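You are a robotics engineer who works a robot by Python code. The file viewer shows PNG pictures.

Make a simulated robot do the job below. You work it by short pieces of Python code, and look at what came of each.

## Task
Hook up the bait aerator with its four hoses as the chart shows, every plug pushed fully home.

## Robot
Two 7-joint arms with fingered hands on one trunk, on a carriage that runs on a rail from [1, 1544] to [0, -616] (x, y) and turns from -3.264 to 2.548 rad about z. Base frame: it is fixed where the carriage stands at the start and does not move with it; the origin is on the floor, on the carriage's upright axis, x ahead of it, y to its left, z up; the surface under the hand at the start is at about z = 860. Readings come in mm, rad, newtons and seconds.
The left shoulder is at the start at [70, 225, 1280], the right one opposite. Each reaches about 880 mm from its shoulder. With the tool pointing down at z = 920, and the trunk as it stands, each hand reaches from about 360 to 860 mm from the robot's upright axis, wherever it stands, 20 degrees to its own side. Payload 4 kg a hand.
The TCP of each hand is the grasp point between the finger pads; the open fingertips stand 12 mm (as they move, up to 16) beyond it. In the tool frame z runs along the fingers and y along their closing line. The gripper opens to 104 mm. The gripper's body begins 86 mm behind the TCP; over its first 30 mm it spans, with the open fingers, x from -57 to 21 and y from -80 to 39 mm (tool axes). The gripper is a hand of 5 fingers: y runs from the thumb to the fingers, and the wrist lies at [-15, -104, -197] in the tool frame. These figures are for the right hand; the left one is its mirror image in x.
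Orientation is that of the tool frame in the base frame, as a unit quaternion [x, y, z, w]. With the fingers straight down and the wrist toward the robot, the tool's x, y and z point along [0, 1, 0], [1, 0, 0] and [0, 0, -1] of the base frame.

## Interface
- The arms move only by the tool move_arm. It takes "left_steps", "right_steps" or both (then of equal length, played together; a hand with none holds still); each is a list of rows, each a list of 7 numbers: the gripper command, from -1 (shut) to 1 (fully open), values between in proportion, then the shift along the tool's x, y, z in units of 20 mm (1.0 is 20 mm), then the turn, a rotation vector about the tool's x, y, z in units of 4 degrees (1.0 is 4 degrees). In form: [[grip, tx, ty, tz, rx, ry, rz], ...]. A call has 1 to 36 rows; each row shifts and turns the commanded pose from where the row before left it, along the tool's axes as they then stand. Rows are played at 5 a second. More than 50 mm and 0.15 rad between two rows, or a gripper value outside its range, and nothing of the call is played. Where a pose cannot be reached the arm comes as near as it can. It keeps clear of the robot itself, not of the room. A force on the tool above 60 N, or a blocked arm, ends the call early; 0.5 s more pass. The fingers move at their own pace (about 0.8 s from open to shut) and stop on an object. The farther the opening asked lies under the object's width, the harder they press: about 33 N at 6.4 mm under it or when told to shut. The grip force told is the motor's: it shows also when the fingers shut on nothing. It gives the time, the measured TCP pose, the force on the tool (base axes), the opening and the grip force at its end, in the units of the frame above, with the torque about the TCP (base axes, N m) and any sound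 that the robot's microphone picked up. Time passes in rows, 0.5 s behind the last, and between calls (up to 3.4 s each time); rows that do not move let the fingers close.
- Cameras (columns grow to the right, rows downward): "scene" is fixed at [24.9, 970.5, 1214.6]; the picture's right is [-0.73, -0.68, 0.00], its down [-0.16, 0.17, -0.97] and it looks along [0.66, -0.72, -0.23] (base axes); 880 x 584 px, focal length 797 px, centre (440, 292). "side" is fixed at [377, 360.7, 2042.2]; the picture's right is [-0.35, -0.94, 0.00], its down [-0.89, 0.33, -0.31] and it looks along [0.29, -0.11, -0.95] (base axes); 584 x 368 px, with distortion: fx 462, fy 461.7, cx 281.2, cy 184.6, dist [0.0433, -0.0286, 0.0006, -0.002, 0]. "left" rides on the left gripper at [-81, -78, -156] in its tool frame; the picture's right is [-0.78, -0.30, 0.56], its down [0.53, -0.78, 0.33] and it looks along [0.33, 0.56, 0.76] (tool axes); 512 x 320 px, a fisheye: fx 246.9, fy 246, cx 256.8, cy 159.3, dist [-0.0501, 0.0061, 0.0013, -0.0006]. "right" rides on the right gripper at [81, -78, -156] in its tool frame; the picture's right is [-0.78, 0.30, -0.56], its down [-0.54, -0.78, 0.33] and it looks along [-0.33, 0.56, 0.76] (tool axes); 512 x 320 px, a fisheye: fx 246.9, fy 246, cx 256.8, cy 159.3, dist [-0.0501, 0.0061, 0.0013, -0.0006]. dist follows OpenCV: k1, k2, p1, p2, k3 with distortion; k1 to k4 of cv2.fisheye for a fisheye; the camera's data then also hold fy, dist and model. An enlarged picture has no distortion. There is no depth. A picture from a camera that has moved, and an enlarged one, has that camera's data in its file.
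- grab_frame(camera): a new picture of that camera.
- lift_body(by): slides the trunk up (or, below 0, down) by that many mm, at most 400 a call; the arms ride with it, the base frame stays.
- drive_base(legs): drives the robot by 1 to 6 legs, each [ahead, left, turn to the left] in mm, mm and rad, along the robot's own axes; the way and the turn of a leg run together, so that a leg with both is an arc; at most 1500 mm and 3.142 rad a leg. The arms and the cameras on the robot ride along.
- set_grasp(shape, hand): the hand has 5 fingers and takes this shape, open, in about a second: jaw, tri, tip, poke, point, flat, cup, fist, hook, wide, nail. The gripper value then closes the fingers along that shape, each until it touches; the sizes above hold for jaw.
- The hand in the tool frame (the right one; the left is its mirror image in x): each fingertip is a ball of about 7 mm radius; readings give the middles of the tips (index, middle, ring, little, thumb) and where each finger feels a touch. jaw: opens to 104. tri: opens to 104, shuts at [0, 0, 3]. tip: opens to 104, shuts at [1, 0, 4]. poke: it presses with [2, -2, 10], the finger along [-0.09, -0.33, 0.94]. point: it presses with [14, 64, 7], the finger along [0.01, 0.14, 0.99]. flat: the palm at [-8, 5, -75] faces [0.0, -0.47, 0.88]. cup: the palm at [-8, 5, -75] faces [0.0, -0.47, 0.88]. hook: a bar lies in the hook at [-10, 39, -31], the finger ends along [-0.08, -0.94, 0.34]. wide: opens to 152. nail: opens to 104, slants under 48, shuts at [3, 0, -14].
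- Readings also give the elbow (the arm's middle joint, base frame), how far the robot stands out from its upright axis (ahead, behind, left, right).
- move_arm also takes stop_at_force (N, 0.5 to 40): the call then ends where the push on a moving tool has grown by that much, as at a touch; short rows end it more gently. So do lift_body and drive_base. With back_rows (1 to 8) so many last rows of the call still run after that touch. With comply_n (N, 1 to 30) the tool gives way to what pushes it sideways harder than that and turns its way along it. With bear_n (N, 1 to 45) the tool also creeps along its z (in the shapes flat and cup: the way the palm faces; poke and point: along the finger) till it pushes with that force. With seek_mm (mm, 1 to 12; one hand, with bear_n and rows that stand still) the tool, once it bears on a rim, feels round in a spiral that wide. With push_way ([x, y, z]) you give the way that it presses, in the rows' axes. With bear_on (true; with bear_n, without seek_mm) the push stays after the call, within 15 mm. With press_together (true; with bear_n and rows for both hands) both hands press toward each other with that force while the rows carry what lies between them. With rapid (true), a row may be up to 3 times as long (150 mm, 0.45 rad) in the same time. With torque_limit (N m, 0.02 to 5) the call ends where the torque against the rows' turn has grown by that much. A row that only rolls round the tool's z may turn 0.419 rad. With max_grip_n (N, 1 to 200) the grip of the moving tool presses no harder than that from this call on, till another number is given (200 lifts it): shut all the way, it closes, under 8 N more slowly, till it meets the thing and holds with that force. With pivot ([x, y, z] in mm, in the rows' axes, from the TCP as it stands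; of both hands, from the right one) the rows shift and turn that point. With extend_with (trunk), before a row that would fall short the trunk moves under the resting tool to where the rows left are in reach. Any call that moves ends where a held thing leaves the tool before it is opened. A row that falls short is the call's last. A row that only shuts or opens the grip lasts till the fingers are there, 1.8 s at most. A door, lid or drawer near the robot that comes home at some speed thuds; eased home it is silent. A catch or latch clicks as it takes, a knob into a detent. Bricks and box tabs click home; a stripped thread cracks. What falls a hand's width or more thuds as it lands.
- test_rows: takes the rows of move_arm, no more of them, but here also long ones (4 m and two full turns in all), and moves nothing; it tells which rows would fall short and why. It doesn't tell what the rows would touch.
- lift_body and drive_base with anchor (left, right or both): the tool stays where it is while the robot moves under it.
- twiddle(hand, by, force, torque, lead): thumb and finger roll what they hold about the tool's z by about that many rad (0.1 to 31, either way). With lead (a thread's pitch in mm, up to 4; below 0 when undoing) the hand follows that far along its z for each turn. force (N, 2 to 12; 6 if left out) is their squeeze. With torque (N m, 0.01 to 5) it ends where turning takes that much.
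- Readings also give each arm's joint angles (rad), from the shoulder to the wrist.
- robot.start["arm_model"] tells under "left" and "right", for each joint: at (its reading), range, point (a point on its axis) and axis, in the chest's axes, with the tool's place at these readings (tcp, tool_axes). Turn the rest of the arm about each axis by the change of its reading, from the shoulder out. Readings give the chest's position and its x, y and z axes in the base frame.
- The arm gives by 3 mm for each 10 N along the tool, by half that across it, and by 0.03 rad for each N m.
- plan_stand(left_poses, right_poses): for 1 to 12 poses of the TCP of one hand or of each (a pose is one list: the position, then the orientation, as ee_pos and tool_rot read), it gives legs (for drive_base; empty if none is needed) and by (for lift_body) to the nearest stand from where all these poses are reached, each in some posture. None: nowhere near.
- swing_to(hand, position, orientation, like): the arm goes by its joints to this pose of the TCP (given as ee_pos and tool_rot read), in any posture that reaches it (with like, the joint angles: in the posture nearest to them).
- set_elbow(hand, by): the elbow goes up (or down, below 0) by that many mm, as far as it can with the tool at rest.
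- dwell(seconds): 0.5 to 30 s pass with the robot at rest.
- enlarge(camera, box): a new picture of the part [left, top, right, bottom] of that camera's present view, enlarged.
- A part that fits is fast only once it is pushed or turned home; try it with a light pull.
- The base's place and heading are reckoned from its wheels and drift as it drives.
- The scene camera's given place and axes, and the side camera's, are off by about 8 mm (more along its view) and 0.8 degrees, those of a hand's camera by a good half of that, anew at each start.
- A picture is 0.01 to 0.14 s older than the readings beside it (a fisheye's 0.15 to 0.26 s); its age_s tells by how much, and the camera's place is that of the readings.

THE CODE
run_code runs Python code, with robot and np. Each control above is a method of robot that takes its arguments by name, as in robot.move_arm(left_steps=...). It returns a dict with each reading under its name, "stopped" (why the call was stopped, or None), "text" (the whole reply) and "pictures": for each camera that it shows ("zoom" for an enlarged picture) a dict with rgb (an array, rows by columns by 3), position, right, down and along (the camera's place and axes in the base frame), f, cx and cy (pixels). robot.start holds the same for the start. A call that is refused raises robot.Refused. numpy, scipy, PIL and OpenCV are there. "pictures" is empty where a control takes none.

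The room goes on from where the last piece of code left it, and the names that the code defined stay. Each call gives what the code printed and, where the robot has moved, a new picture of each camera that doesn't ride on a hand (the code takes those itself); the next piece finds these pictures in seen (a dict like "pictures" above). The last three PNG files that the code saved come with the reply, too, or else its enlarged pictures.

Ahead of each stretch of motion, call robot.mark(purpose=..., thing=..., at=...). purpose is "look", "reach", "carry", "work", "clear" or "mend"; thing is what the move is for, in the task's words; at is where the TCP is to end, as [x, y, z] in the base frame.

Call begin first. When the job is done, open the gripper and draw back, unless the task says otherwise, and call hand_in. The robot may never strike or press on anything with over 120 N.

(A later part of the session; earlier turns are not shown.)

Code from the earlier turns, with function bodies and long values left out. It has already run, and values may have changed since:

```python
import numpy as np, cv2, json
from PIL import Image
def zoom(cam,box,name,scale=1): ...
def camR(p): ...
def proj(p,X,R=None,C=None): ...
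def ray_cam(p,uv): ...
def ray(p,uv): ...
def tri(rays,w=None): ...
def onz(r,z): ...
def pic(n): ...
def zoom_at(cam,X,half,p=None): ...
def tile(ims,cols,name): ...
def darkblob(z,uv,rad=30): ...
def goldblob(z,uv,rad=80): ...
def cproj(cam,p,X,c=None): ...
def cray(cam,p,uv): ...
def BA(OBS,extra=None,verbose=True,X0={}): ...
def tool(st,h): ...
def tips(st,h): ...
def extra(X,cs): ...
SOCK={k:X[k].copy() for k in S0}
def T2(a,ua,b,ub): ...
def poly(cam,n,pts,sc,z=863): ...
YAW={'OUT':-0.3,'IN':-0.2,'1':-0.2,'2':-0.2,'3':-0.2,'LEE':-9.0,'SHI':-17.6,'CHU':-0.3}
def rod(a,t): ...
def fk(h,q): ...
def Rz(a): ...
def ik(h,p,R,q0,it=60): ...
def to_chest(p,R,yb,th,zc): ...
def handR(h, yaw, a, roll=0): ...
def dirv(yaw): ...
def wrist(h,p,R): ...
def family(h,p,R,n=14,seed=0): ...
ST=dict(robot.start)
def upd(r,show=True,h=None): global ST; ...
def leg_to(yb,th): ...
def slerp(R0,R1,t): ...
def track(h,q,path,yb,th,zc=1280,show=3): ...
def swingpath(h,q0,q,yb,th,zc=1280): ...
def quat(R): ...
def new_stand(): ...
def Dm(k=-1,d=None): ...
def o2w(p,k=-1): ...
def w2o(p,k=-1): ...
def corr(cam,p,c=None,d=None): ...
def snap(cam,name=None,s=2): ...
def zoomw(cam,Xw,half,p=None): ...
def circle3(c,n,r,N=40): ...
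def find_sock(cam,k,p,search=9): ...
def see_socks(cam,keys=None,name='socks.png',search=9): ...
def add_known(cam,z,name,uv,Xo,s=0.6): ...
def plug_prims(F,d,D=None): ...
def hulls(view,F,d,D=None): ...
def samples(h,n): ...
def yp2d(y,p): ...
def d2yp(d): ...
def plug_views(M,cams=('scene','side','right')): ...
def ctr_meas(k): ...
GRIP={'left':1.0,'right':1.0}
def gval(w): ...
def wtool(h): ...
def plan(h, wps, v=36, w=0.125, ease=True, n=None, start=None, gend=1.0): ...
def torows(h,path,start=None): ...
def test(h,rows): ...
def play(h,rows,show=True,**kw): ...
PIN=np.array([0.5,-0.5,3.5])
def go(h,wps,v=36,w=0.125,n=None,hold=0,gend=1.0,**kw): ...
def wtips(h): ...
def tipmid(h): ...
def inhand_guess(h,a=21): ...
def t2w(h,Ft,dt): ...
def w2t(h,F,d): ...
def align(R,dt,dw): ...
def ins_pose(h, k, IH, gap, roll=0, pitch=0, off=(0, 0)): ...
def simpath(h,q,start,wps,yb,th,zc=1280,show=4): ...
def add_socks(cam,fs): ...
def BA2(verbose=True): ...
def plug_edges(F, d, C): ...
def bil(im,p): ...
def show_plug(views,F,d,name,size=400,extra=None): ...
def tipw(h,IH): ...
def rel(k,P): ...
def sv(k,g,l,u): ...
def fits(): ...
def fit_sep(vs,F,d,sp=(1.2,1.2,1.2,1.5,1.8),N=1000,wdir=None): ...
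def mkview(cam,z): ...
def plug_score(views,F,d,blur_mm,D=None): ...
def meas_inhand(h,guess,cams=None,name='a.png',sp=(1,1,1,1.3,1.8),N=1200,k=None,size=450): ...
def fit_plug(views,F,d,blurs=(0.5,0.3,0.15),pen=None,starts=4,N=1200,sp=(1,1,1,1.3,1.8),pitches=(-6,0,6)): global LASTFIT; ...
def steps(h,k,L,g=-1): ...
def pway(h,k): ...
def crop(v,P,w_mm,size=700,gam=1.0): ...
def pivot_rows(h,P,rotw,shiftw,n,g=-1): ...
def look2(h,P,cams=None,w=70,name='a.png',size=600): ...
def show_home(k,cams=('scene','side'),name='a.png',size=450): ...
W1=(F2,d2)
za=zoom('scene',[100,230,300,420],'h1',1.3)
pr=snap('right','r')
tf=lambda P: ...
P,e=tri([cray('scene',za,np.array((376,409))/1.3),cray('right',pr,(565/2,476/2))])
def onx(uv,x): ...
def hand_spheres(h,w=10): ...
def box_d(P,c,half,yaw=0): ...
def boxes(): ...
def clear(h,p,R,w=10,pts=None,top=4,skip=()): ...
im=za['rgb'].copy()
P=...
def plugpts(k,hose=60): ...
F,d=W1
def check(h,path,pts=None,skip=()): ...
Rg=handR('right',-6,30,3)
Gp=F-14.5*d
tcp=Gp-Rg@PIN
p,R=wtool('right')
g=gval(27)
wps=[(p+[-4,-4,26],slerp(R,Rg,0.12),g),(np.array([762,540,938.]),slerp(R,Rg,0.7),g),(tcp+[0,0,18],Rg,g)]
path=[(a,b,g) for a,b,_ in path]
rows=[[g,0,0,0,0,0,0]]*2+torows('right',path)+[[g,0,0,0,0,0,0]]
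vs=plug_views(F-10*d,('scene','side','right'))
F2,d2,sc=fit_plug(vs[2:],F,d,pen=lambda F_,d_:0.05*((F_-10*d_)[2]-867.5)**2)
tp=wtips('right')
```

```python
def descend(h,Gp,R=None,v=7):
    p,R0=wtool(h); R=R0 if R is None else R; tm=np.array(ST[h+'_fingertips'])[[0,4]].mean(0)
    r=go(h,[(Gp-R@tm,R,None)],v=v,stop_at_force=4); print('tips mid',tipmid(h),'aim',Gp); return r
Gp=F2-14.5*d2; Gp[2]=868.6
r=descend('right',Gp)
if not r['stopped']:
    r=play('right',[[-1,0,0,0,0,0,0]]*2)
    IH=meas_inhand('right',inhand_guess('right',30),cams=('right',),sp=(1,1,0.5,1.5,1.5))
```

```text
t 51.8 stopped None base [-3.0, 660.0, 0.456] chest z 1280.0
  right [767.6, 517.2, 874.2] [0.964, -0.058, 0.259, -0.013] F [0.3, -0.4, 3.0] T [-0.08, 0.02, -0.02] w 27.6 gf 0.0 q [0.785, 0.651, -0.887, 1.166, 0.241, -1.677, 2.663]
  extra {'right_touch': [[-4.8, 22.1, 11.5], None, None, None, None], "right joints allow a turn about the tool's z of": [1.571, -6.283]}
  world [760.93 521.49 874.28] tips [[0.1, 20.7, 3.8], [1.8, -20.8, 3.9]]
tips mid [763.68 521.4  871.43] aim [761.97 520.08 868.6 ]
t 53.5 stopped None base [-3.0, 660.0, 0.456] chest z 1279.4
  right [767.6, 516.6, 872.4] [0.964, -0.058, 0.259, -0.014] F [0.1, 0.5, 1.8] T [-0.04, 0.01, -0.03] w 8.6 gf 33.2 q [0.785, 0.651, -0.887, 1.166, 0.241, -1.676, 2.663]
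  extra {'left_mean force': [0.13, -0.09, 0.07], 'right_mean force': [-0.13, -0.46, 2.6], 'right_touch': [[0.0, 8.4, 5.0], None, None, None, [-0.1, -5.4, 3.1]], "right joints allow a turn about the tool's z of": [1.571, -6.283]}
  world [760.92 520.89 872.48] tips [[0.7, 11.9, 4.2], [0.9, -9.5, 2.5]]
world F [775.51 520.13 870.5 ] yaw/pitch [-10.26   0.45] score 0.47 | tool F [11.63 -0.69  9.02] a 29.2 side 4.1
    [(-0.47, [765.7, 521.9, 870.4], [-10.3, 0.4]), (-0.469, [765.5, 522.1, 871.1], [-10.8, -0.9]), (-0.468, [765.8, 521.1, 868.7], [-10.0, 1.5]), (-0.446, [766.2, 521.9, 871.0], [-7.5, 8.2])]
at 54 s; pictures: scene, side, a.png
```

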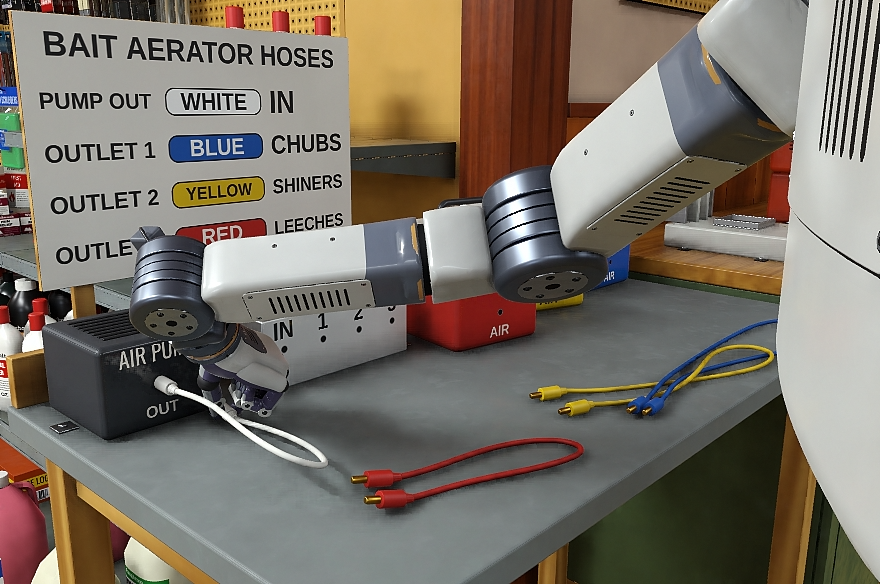

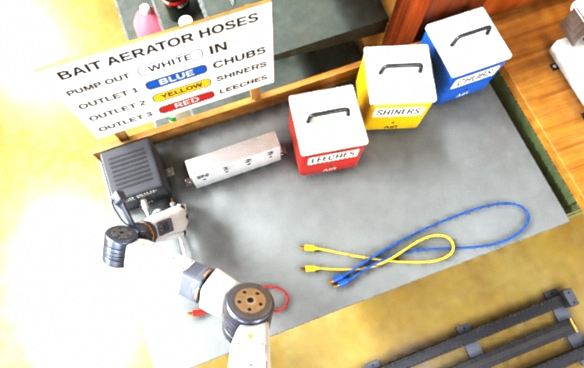

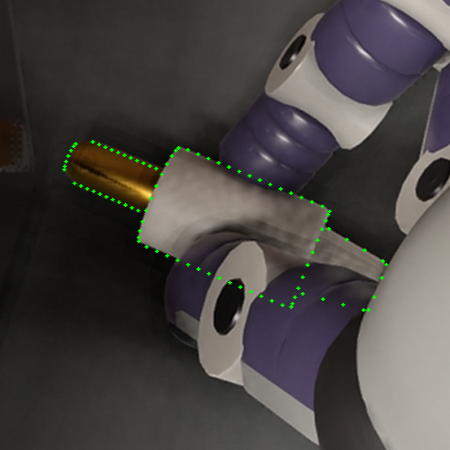

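```python
IH=(np.array([11.6,-0.2,10.0]),IH[1])
p,R=wtool('right'); p1,R1=ins_pose('right','IN',IH,14,roll=8)
wps=[(p+[-8,-4,20],R,-1),(np.array([748,480,912.]),slerp(R,R1,0.5),-1),(p1,R1,-1)]
path=plan('right',wps,v=18); check('right',path,plugpts('OUT'))
robot.mark(purpose='carry',thing='white hose plug to IN',at=[float(v) for v in w2o(ins_pose('right','IN',IH,-14,8)[0])])
r=go('right',wps,v=18,hold=2)
fs=see_socks('right',['IN','1','2','3'])
IH=meas_inhand('right',IH,k='IN')
```

```text
min clearance (11.0, 'table', 0) row 0 of 9
t 55.9 stopped None base [-3.0, 660.0, 0.456] chest z 1278.1
  right [758.3, 413.8, 911.2] [0.965, 0.015, 0.253, -0.073] F [-0.2, 0.0, 0.3] T [-0.01, 0.0, -0.02] w 12.3 gf 15.0 q [0.611, 1.028, -0.763, 1.468, 0.443, -1.48, 2.512]
  extra {'left_mean force': [0.11, -0.38, 0.14], 'right_mean force': [0.13, -0.11, 0.12], 'right_touch': [[1.3, 7.1, 4.9], None, None, None, [0.2, -5.8, 4.6]], "right joints allow a turn about the tool's z of": [2.269, -1.92]}
  world [751.37 418.11 911.28] tips [[1.2, 11.3, 2.4], [1.3, -10.2, 2.0]]
right IN True d [9.6  4.37] score 0.72 ratio 1.25
right 1 True d [8.41 0.52] score 1.09 ratio 1.24
right 2 True d [ 9.15 -3.44] score 0.99 ratio 1.22
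right 3 True d [ 9.95 -7.79] score 1.11 ratio 1.18
world F [766.95 420.46 905.5 ] yaw/pitch [ -0.21 -19.34] score 0.099 | tool F [10.72 -0.56 12.89] a 48.4 side 6.2
    [(-0.099, [757.5, 420.5, 908.8], [-0.2, -19.3]), (-0.098, [757.5, 420.6, 908.8], [0.0, -19.4]), (-0.07, [758.2, 420.6, 909.0], [-1.3, -23.1]), (-0.065, [757.1, 418.9, 908.8], [0.6, -1.1])]
TIP rel (gap,left,up) [15.79  1.92 -8.88] pinch rel [42.37 -0.7   0.18]
at 57 s; pictures: scene, side, socks.png, a.png
```

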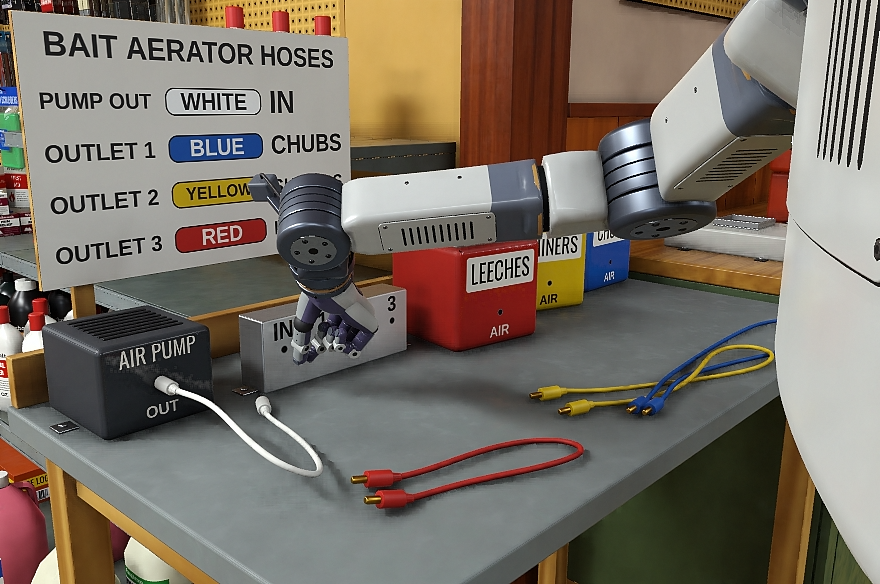

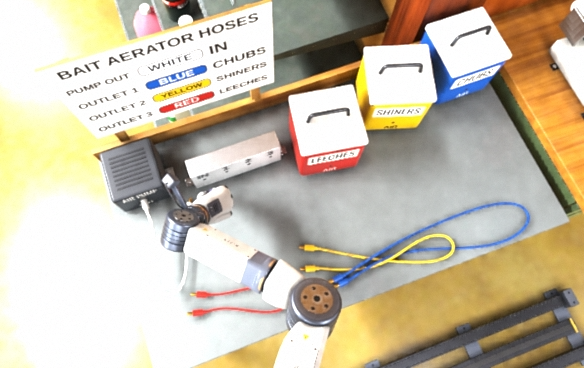

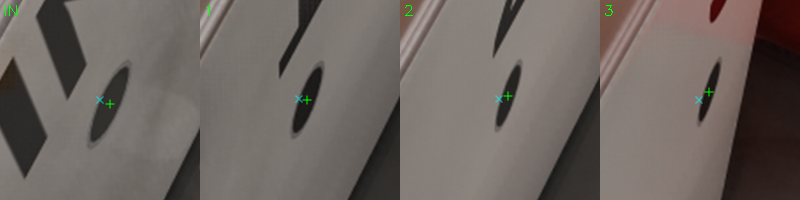

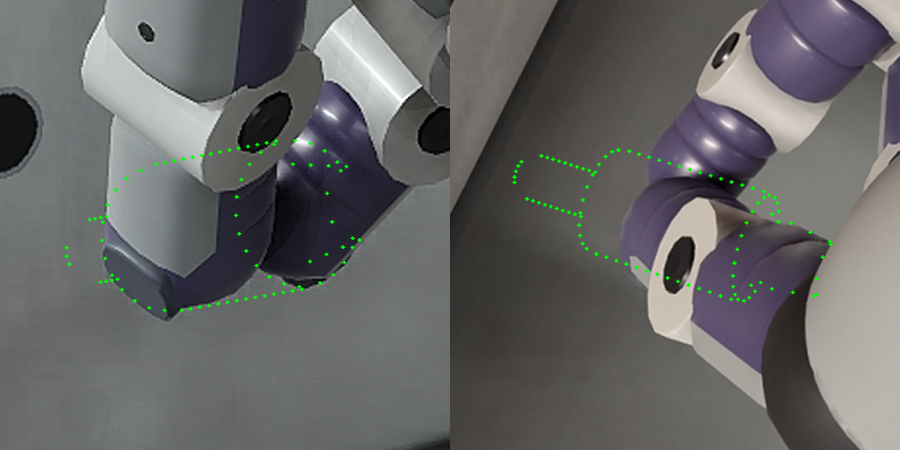

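```python
add_socks('right',fs); BA2()
zz=zoom('scene',[220,370,330,440],'s_w'); 
M=onz(cray('scene',snap('scene'),(263,403)),867.5); J=onz(cray('scene',snap('scene'),(267,414)),867.5); print(M,J)
d=(M-J); d[2]=0; d/=np.linalg.norm(d); F=M+12*d
vs=plug_views(M,('scene','side','right'))
F2,d2,sc=fit_plug(vs[:1],F,d,sp=(3,2,0.5,3,1),N=2400,blurs=(0.8,0.4,0.2),pen=lambda F_,d_:0.05*((F_-10*d_)[2]-867.5)**2); fits(); print(F2,d2yp(d2)); show_plug(vs,F2,d2,'a.png',450); snap('right','r');
```

```text
res right 0 Y2j [-1.31 -0.42 -0.08]
scene [-0.38  0.05 -0.53] [-6.07  6.51 13.86]
side [-0.34 -0.1  -0.21] [ 0.62  2.28 -0.88]
left [ 0.16 -0.01  0.2 ] [-0.74  3.27 -5.16]
right [-0.02  0.25 -0.66] [-1.29 -1.43 -3.49]
drift [[0.0, 0.0, 0.0, 0.0], [-1.43, 1.94, 0.05, 0.83], [-5.42, 4.72, -0.04, -0.17]]
{'OUT': [795.7, 578.6, 910.0], 'IN': [796.4, 418.4, 910.0], '1': [796.5, 358.1, 910.0], '2': [796.8, 297.9, 910.0], '3': [797.1, 237.8, 910.0], 'LEE': [719.1, 98.9, 910.1], 'SHI': [776.9, -104.5, 909.9], 'CHU': [798.0, -330.5, 910.3]}
s_w (584, 880, 3) {'position': array([  24.9,  970.5, 1214.6]), 'right': array([-0.73, -0.68,  0.  ]), 'down': array([-0.16,  0.17, -0.97]), 'along': array([ 0.66, -0.72, -0.23]), 'f': 6376.3, 'cx': 1760.0, 'cy': -612.0, 'age_s': 0.092}
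[760.57 476.33 867.5 ] [730.31 492.3  867.5 ]
    [(-0.687, [754.6, 480.2, 867.4], [-28.2, 1.6]), (-0.686, [754.6, 480.2, 867.4], [-28.0, 1.5]), (-0.683, [755.1, 479.9, 867.2], [-28.2, 1.6]), (-0.678, [754.5, 480.3, 867.5], [-27.6, 2.3])]
[763.45 475.44 867.65] [-28.16   1.58]
at 57 s; pictures: s_w.png, a.png, r.png
```

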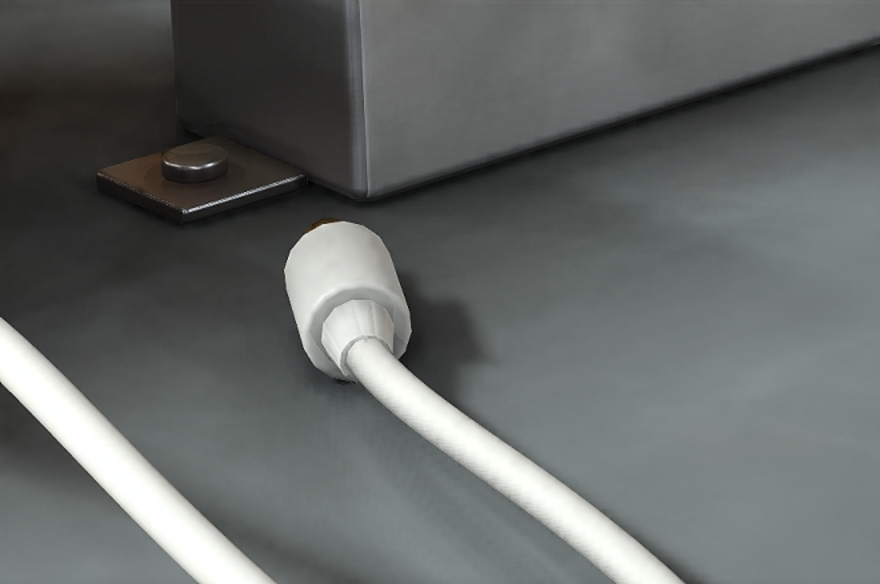

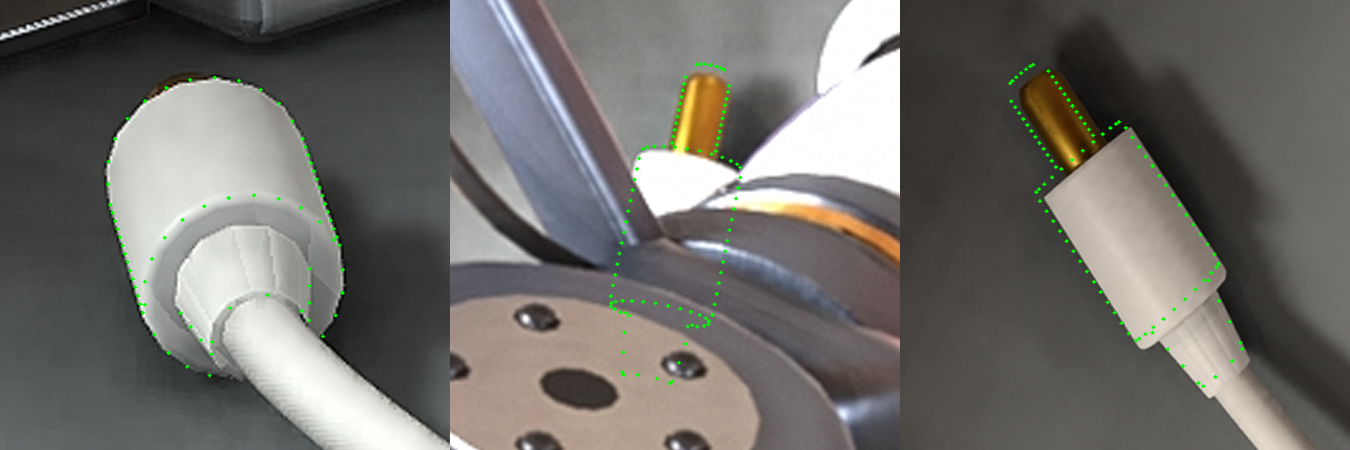

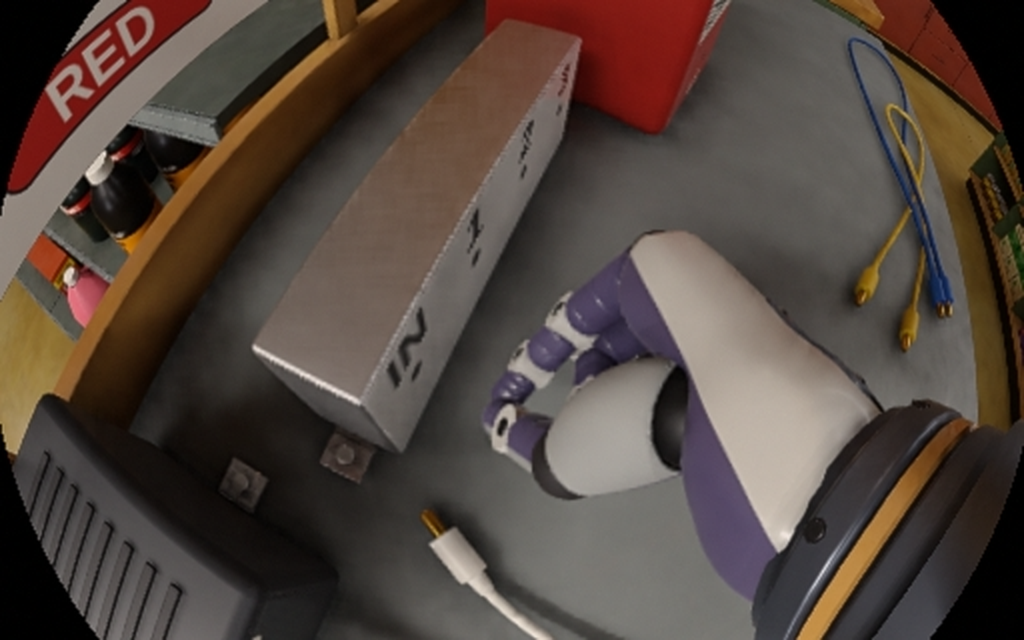

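```python
F2,d2,sc=fit_plug(vs[2:],F2,d2,pen=lambda F_,d_:0.05*((F_-10*d_)[2]-867.5)**2); print(F2,d2yp(d2)); F,d=F2,d2
yaw=d2yp(d)[0]; Gp=F-15*d; Gp[2]=868.5
robot.mark(purpose='mend',thing='dropped white hose plug',at=[float(v) for v in w2o(Gp-[0,0,12])])
r=upd(robot.set_grasp(shape='nail',hand='right'),h='right'); GRIP['right']=1.0; print(r['right_fingertips'])
Rg=handR('right',yaw,0,0); PINN=np.array([3,0,-12.]); tcp=Gp-Rg@PINN
p,R=wtool('right'); g=gval(27)
wps=[(tcp+[0,0,30],Rg,g)]
path=plan('right',wps,v=18,w=0.1,gend=0.5); rows=torows('right',path)+[[g,0,0,0,0,0,0]]*2; print(len(rows),test('right',rows))
print(test('right',torows('right',plan('right',[(tcp+[0,0,30],Rg,g),(tcp,Rg,g)]))))
```

```text
[761.73 475.66 867.84] [-29.32   1.29]
t 57.6 stopped None base [-3.0, 660.0, 0.456] chest z 1278.1
  right [758.2, 413.9, 911.1] [0.965, 0.016, 0.253, -0.073] F [-0.2, 0.0, 1.2] T [0.02, -0.01, 0.01] w 95.9 gf 0.0 q [0.613, 1.028, -0.763, 1.468, 0.443, -1.48, 2.512]
[[1.1, 52.0, 4.1], [-9.2, -4.4, -47.2], [-24.4, -7.4, -54.9], [-36.0, -9.0, -61.9], [-0.1, -58.5, 1.8]]
11 every row is in reach
right fingertips at the last pose, as now bent (base frame): [[726.0, 432.0, 884.0], [746.0, 488.0, 935.0], [734.0, 498.0, 943.0], [725.0, 505.0, 950.0], [781.0, 530.0, 886.0]]
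right hand would fall short: row 8, 9 (row 8: the arm is stretched; short by 9.0 mm and 0.017 rad; the last pose is in reach with the trunk moved by -50.0 mm; with extend_with the robot looks for a place from which the rows are in reach)
right fingertips at the last pose, as now bent (base frame): [[725.0, 431.0, 855.0], [746.0, 488.0, 905.0], [734.0, 498.0, 913.0], [725.0, 505.0, 920.0], [781.0, 532.0, 856.0]]
at 58 s; pictures: scene, side
```

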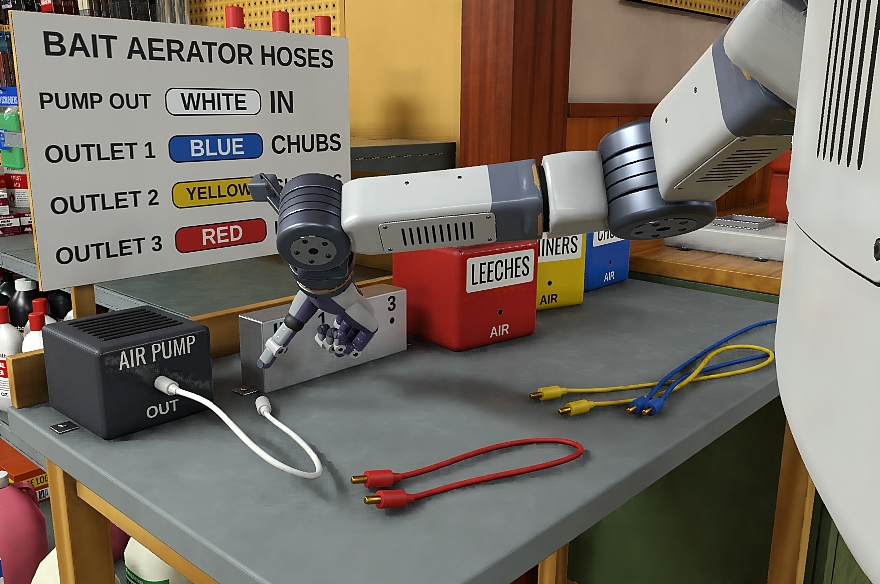

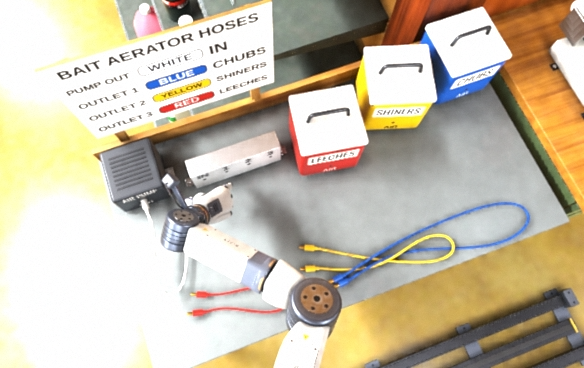

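```python
for y_,a_ in[(-24,3),(-22,4),(-20,5)]:
    Rg=handR('right',y_,a_,0); tcp=Gp-Rg@PINN
    t=test('right',torows('right',plan('right',[(tcp+[0,0,30],Rg,g),(tcp-[0,0,4],Rg,g)]))); print(y_,a_,t[:120])
    if t.startswith('every'): break
r=go('right',[(tcp+[0,0,30],Rg,g)],v=18,w=0.1,gend=0.4,hold=3); print(r['right_fingertips'])
tp=wtips('right'); print(tp[[0,4]])
z=zoomw('scene',Gp+[0,0,40],60); Image.fromarray(z['rgb']).save('b.png'); z=zoomw('right',Gp+[0,0,15],50); Image.fromarray(z['rgb']).resize((800,800),Image.LANCZOS).save('c.png')
```

```text
-24 3 every row is in reach
right fingertips at the last pose, as now bent (base frame): [[730.0, 426.0, 851.0], [744.0, 488.0
t 60.3 stopped None base [-3.0, 660.0, 0.456] chest z 1278.2
  right [753.0, 478.7, 887.8] [0.978, -0.206, 0.025, 0.003] F [-0.1, 0.1, 0.1] T [-0.03, -0.01, 0.01] w 26.6 gf 0.2 q [1.075, 0.497, -0.853, 0.541, 0.483, -1.854, 2.356]
  extra {'left_mean force': [-0.08, 0.24, 0.09], 'right_mean force': [0.07, -0.1, 0.08], "right joints allow a turn about the tool's z of": [0.175, -2.443]}
  world [747.45 482.89 887.63] tips [[3.2, 20.5, -14.0], [1.8, -20.2, -15.1]]
[[3.2, 20.5, -14.0], [-9.2, -4.4, -47.2], [-24.4, -7.4, -54.9], [-35.6, -8.7, -61.3], [1.8, -20.2, -15.1]]
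[[741.43 463.07 901.68]
 [756.54 500.89 902.89]]
at 60 s; pictures: scene, side, b.png, c.png
```

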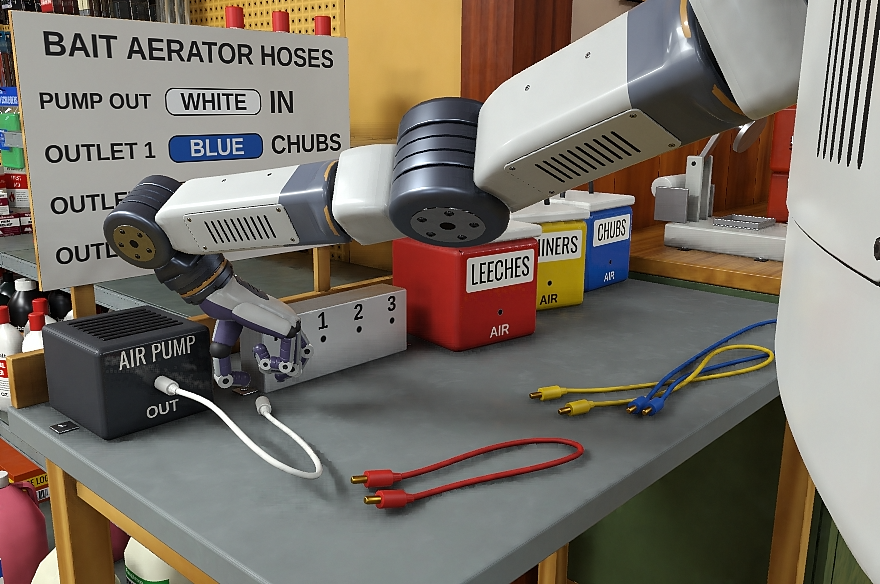

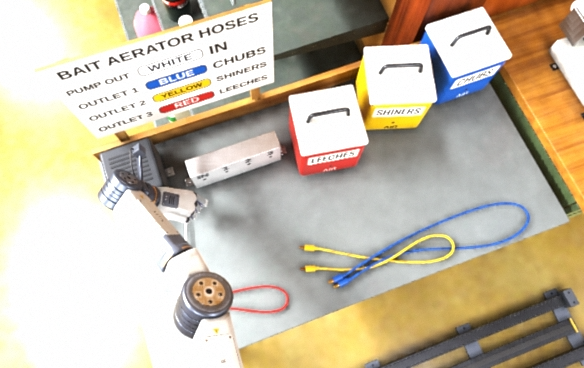

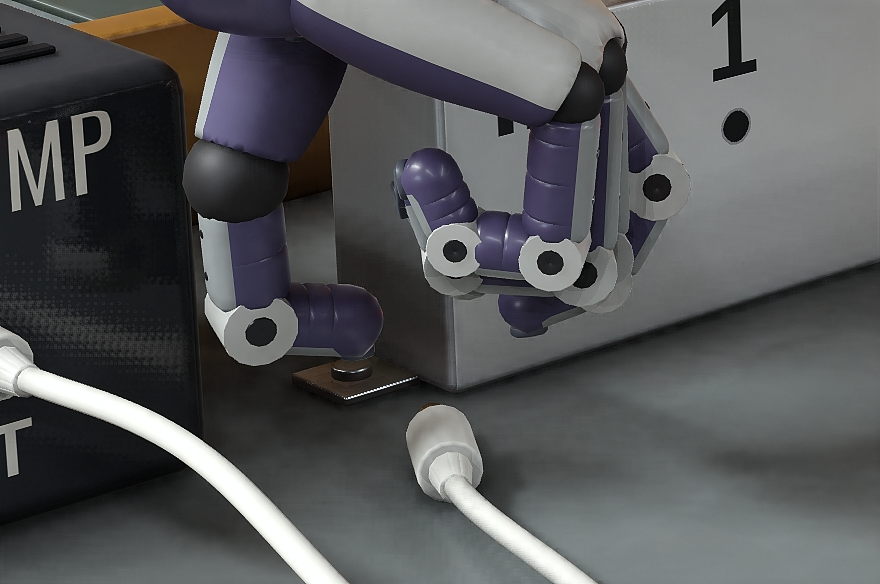

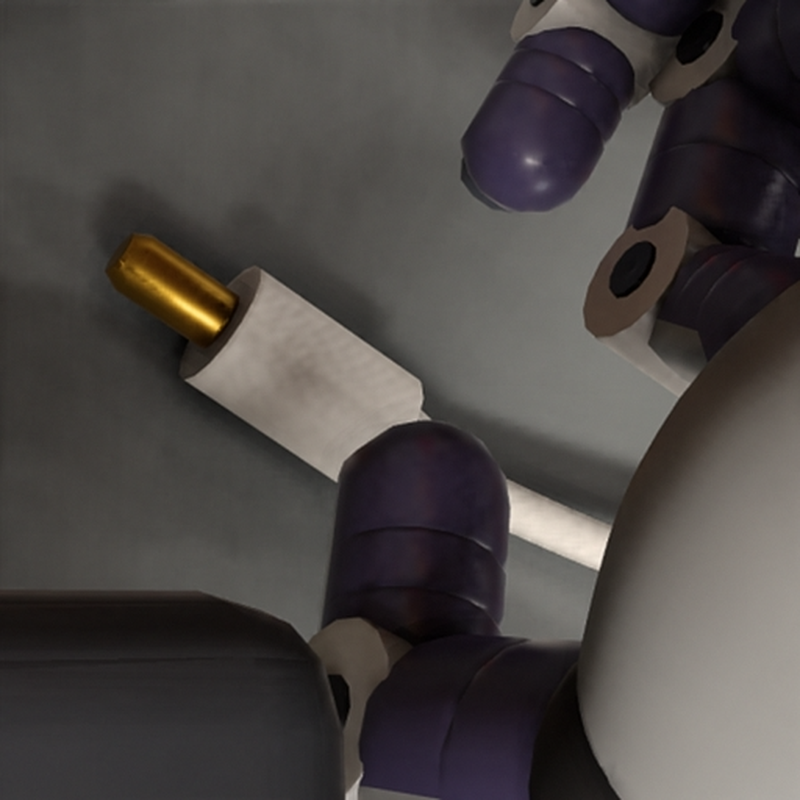

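```python
vs=plug_views(F-10*d,('right',)); F2,d2,sc=fit_plug(vs,F,d,pen=lambda F_,d_:0.05*((F_-10*d_)[2]-867.5)**2); print(F2,d2yp(d2),sc); F,d=F2,d2
Gp=F-15*d; p,R=wtool('right'); tm=np.array(ST['right_fingertips'])[[0,4]].mean(0)
r=go('right',[(np.array([Gp[0],Gp[1],874])-R@tm,R,None)],v=12); print(tipmid('right'),Gp)
e=Gp-tipmid('right'); e[2]=0
rows=[[GRIP['right']]+list(map(float,R.T@e/20))+[0,0,0]]+[[GRIP['right'],0,0,0,0,0,0]]*2
r=play('right',rows,bear_n=3); print(tipmid('right'),wtips('right')[[0,4]])
z=zoomw('scene',Gp+[0,0,10],49); Image.fromarray(z['rgb']).save('b.png'); z=zoomw('right',Gp,40); Image.fromarray(z['rgb']).resize((800,800),Image.LANCZOS).save('c.png')
```

```text
[762.7  475.2  867.64] [-27.7    0.93] 0.5703202800711596
t 61.8 stopped None base [-3.0, 660.0, 0.456] chest z 1278.2
  right [752.6, 478.6, 859.2] [0.978, -0.205, 0.025, 0.003] F [0.2, 0.5, 0.3] T [-0.02, -0.04, -0.01] w 27.3 gf 0.0 q [1.082, 0.433, -0.859, 0.387, 0.464, -1.747, 2.34]
  extra {"right joints allow a turn about the tool's z of": [0.0, -2.443]}
  world [747.05 482.79 859.03] tips [[3.2, 20.5, -14.0], [1.8, -20.2, -15.1]]
[748.59 481.88 873.69] [749.42 482.17 867.39]
t 62.7 stopped None base [-3.0, 660.0, 0.456] chest z 1278.2
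  right [753.8, 478.8, 855.9] [0.978, -0.205, 0.025, 0.003] F [0.1, -0.6, -0.1] T [-0.02, 0.0, 0.02] w 27.3 gf 0.0 q [1.087, 0.421, -0.86, 0.356, 0.461, -1.728, 2.335]
  extra {'left_mean force': [0.11, 0.02, 0.03], 'right_mean force': [0.07, 0.04, -0.2], "right joints allow a turn about the tool's z of": [0.0, -2.443]}
  world [748.25 482.99 855.73] tips [[3.2, 20.5, -14.0], [1.8, -20.2, -15.1]]
[749.79 482.08 870.39] [[742.27 463.16 869.78]
 [757.3  501.   870.99]]
at 63 s; pictures: scene, side, b.png, c.png
```

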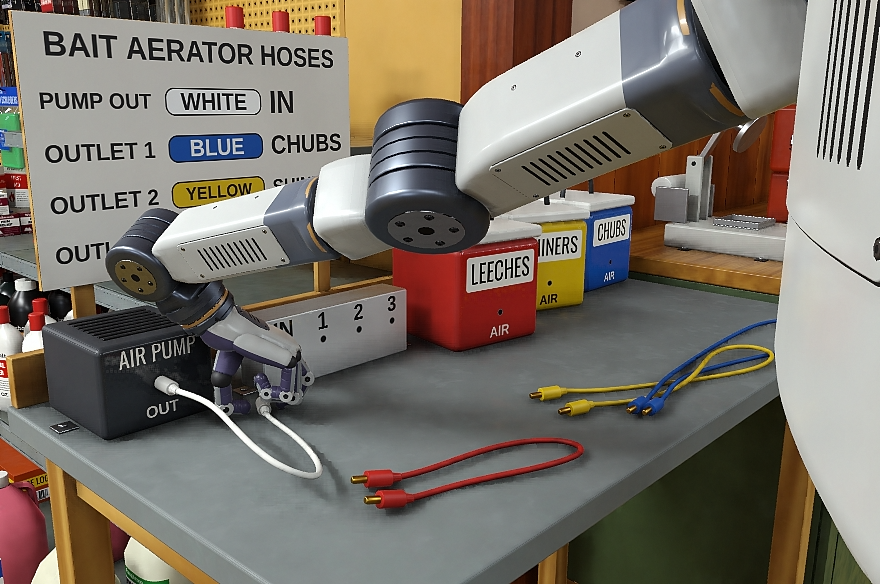

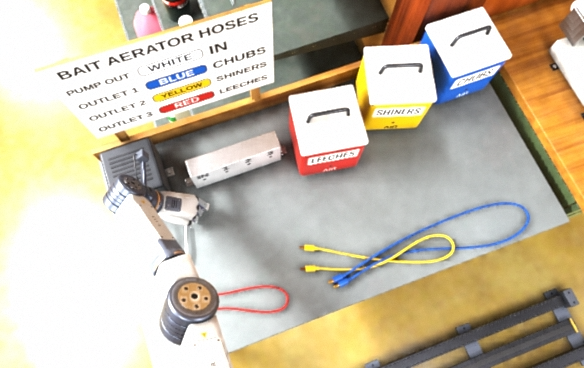

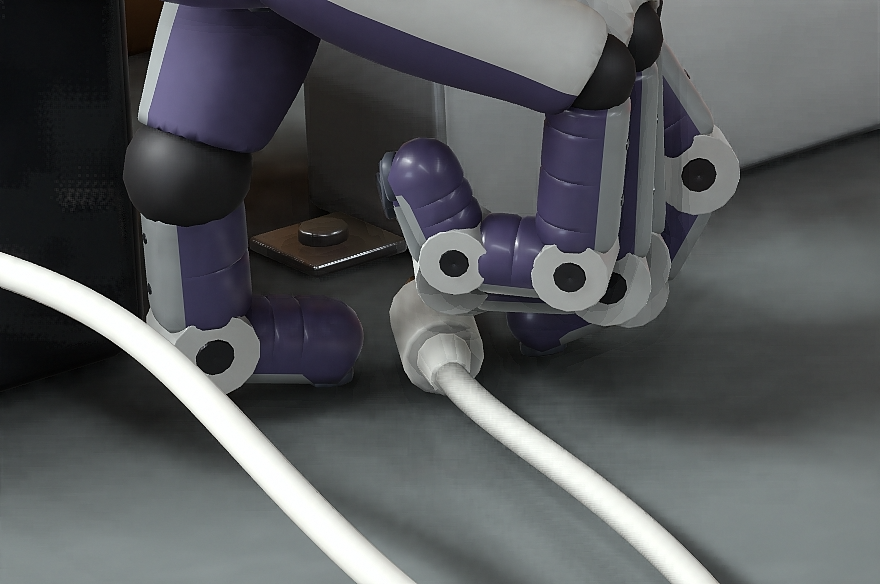

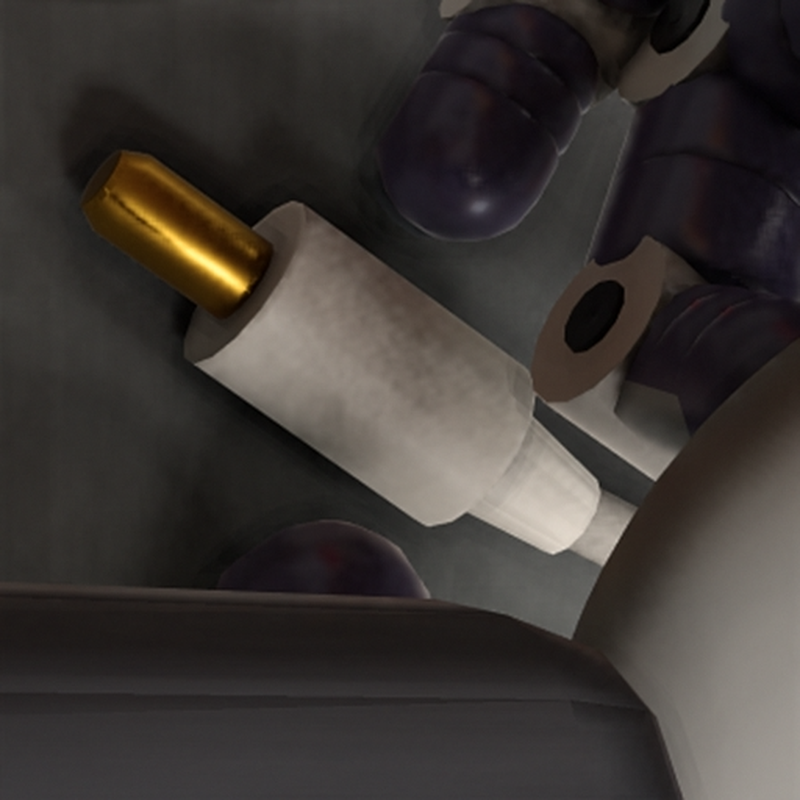

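```python
g=GRIP['right']
r=play('right',[[g,0,0,0,0,0,0]]*4+[[-1,0,0,0,0,0,0]]*2,bear_n=3,max_grip_n=5); print(tipmid('right'),wtips('right')[[0,4]])
z=zoomw('scene',Gp+[0,0,10],49); Image.fromarray(z['rgb']).save('b.png'); z=zoomw('right',Gp,40); Image.fromarray(z['rgb']).resize((800,800),Image.LANCZOS).save('c.png')
IH=meas_inhand('right',w2t('right',F,d),sp=(1,1,1,1.5,1.5))
```

```text
t 64.7 stopped None base [-3.0, 660.0, 0.456] chest z 1277.0
  right [753.3, 478.1, 852.7] [0.978, -0.207, 0.026, 0.004] F [-0.4, -1.1, 2.7] T [-0.05, 0.01, -0.01] w 14.6 gf 0.0 q [1.1, 0.401, -0.862, 0.305, 0.454, -1.702, 2.327]
  extra {'left_mean force': [0.06, 0.02, -0.07], 'right_mean force': [-0.18, -0.52, 1.74], 'right_touch': [[5.9, 12.0, -7.6], None, None, None, [0.4, -17.6, -10.7]], "right joints allow a turn about the tool's z of": [0.0, -2.443]}
  world [747.75 482.29 852.53] tips [[4.5, 9.8, -13.9], [1.4, -20.1, -15.9]]
[751.8  486.08 867.58] [[747.2  471.77 866.62]
 [756.4  500.39 868.54]]
world F [763.45 477.44 867.78] yaw/pitch [-26.53   1.25] score 0.372 | tool F [ 17.1   -1.98 -14.36] a 1.7 side 2.6
    [(-0.372, [754.5, 481.9, 867.6], [-26.5, 1.3]), (-0.366, [754.2, 481.7, 867.0], [-26.6, 1.2]), (-0.359, [754.8, 481.9, 868.0], [-26.1, 2.4]), (-0.358, [754.2, 481.7, 866.9], [-27.5, -0.4])]
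at 65 s; pictures: scene, side, b.png, c.png, a.png
```

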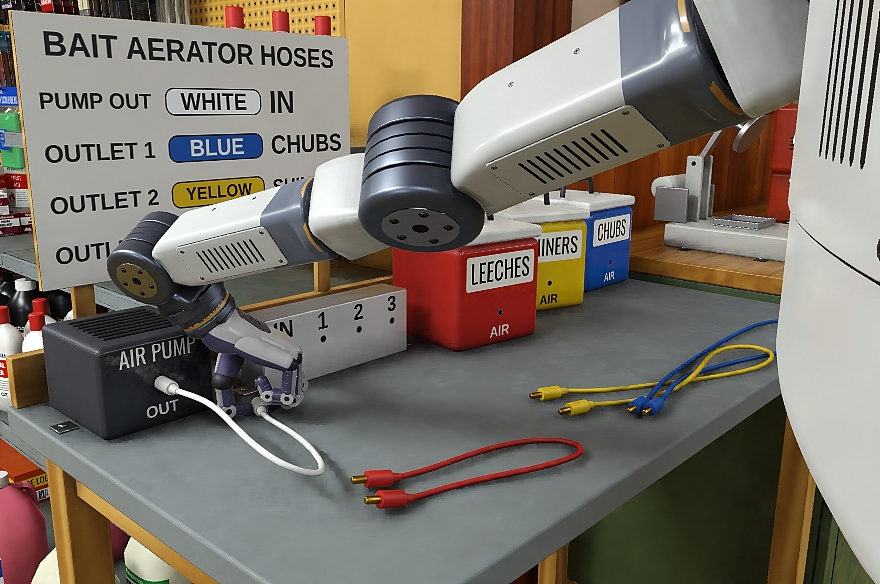

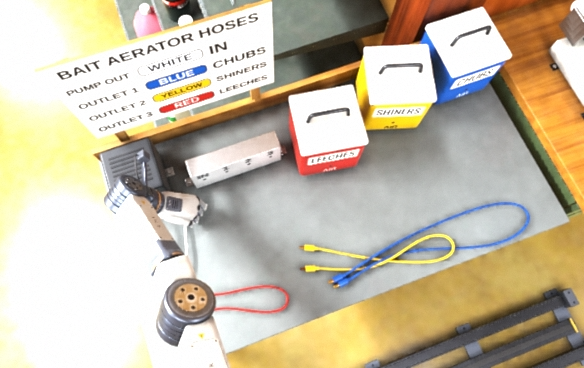

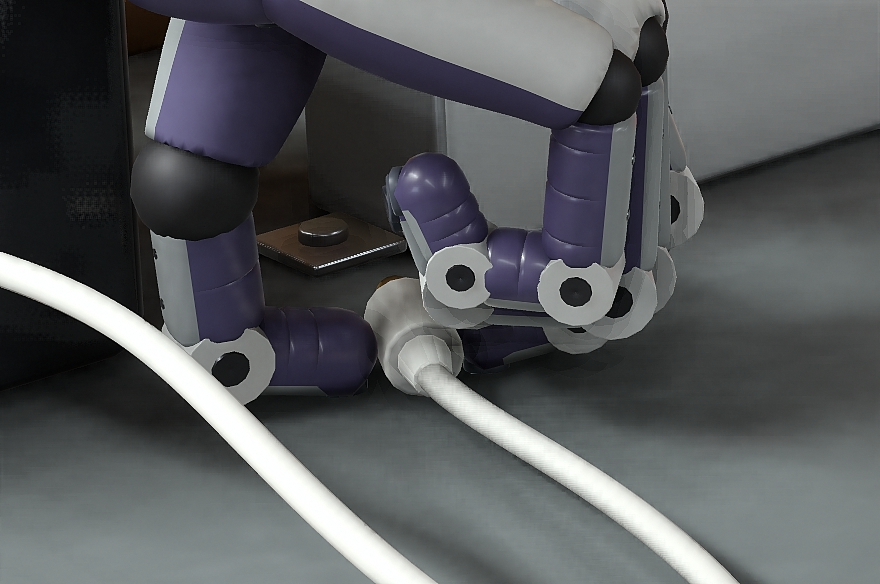

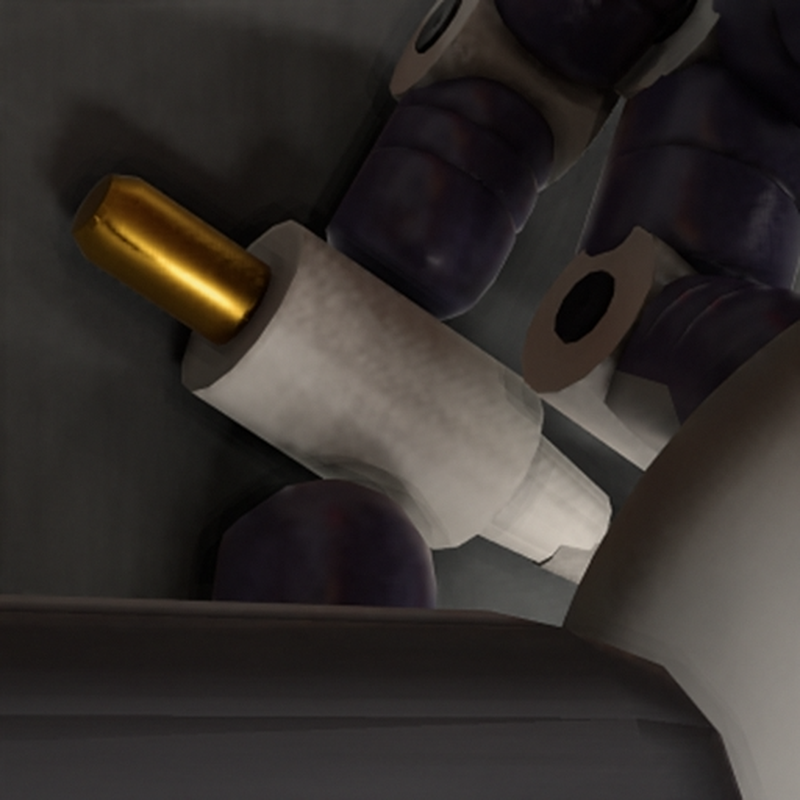

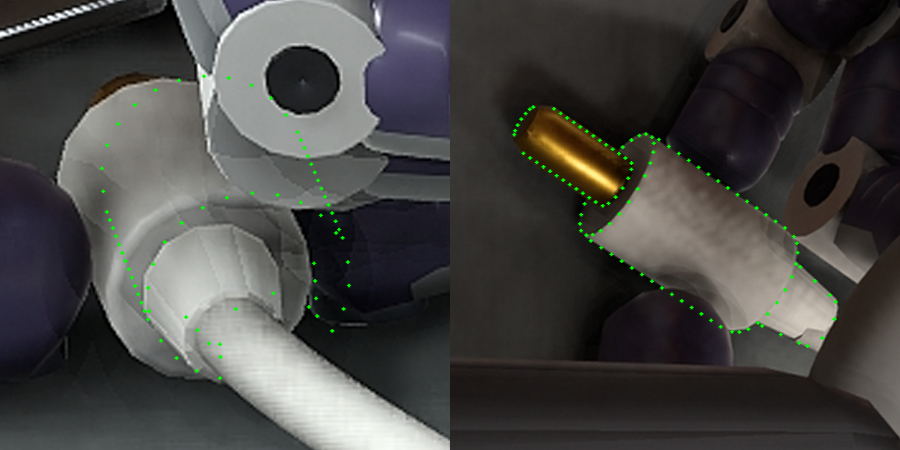

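```python
r=play('right',[[-1,0,0,0,0,0,0]]*3,max_grip_n=8); print(tipmid('right'),wtips('right')[[0,4]])
z=zoomw('scene',Gp+[0,0,10],49); Image.fromarray(z['rgb']).save('b.png'); z=zoomw('right',Gp,40); Image.fromarray(z['rgb']).resize((800,800),Image.LANCZOS).save('c.png')
IH=meas_inhand('right',IH,sp=(1,1,1,1.5,1.5))
```

```text
t 65.8 stopped None base [-3.0, 660.0, 0.456] chest z 1277.0
  right [753.8, 479.2, 852.4] [0.978, -0.206, 0.026, 0.003] F [-0.1, 1.0, 4.6] T [-0.02, -0.02, 0.04] w 8.9 gf 7.8 q [1.1, 0.401, -0.862, 0.305, 0.454, -1.7, 2.325]
  extra {'left_mean force': [-0.17, -0.09, -0.1], 'right_mean force': [-0.11, -0.28, 3.75], 'right_touch': [[4.2, 5.4, -12.7], None, None, None, [2.2, -10.8, -14.5]], "right joints allow a turn about the tool's z of": [0.0, -2.443]}
  world [748.25 483.39 852.23] tips [[3.7, 8.6, -14.2], [2.7, -16.2, -15.2]]
[751.98 485.82 867.1 ] [[747.46 474.26 866.56]
 [756.51 497.37 867.63]]
world F [765.01 479.89 868.23] yaw/pitch [-25.09   1.24] score 0.415 | tool F [ 17.55  -3.65 -15.09] a 1.7 side 1.3
    [(-0.415, [756.0, 484.1, 868.0], [-25.1, 1.2]), (-0.413, [756.1, 484.1, 868.2], [-24.8, 1.8]), (-0.392, [755.4, 484.1, 867.6], [-26.8, -1.3]), (-0.382, [755.2, 483.9, 867.0], [-26.4, -0.7])]
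at 66 s; pictures: scene, side, b.png, c.png, a.png
```

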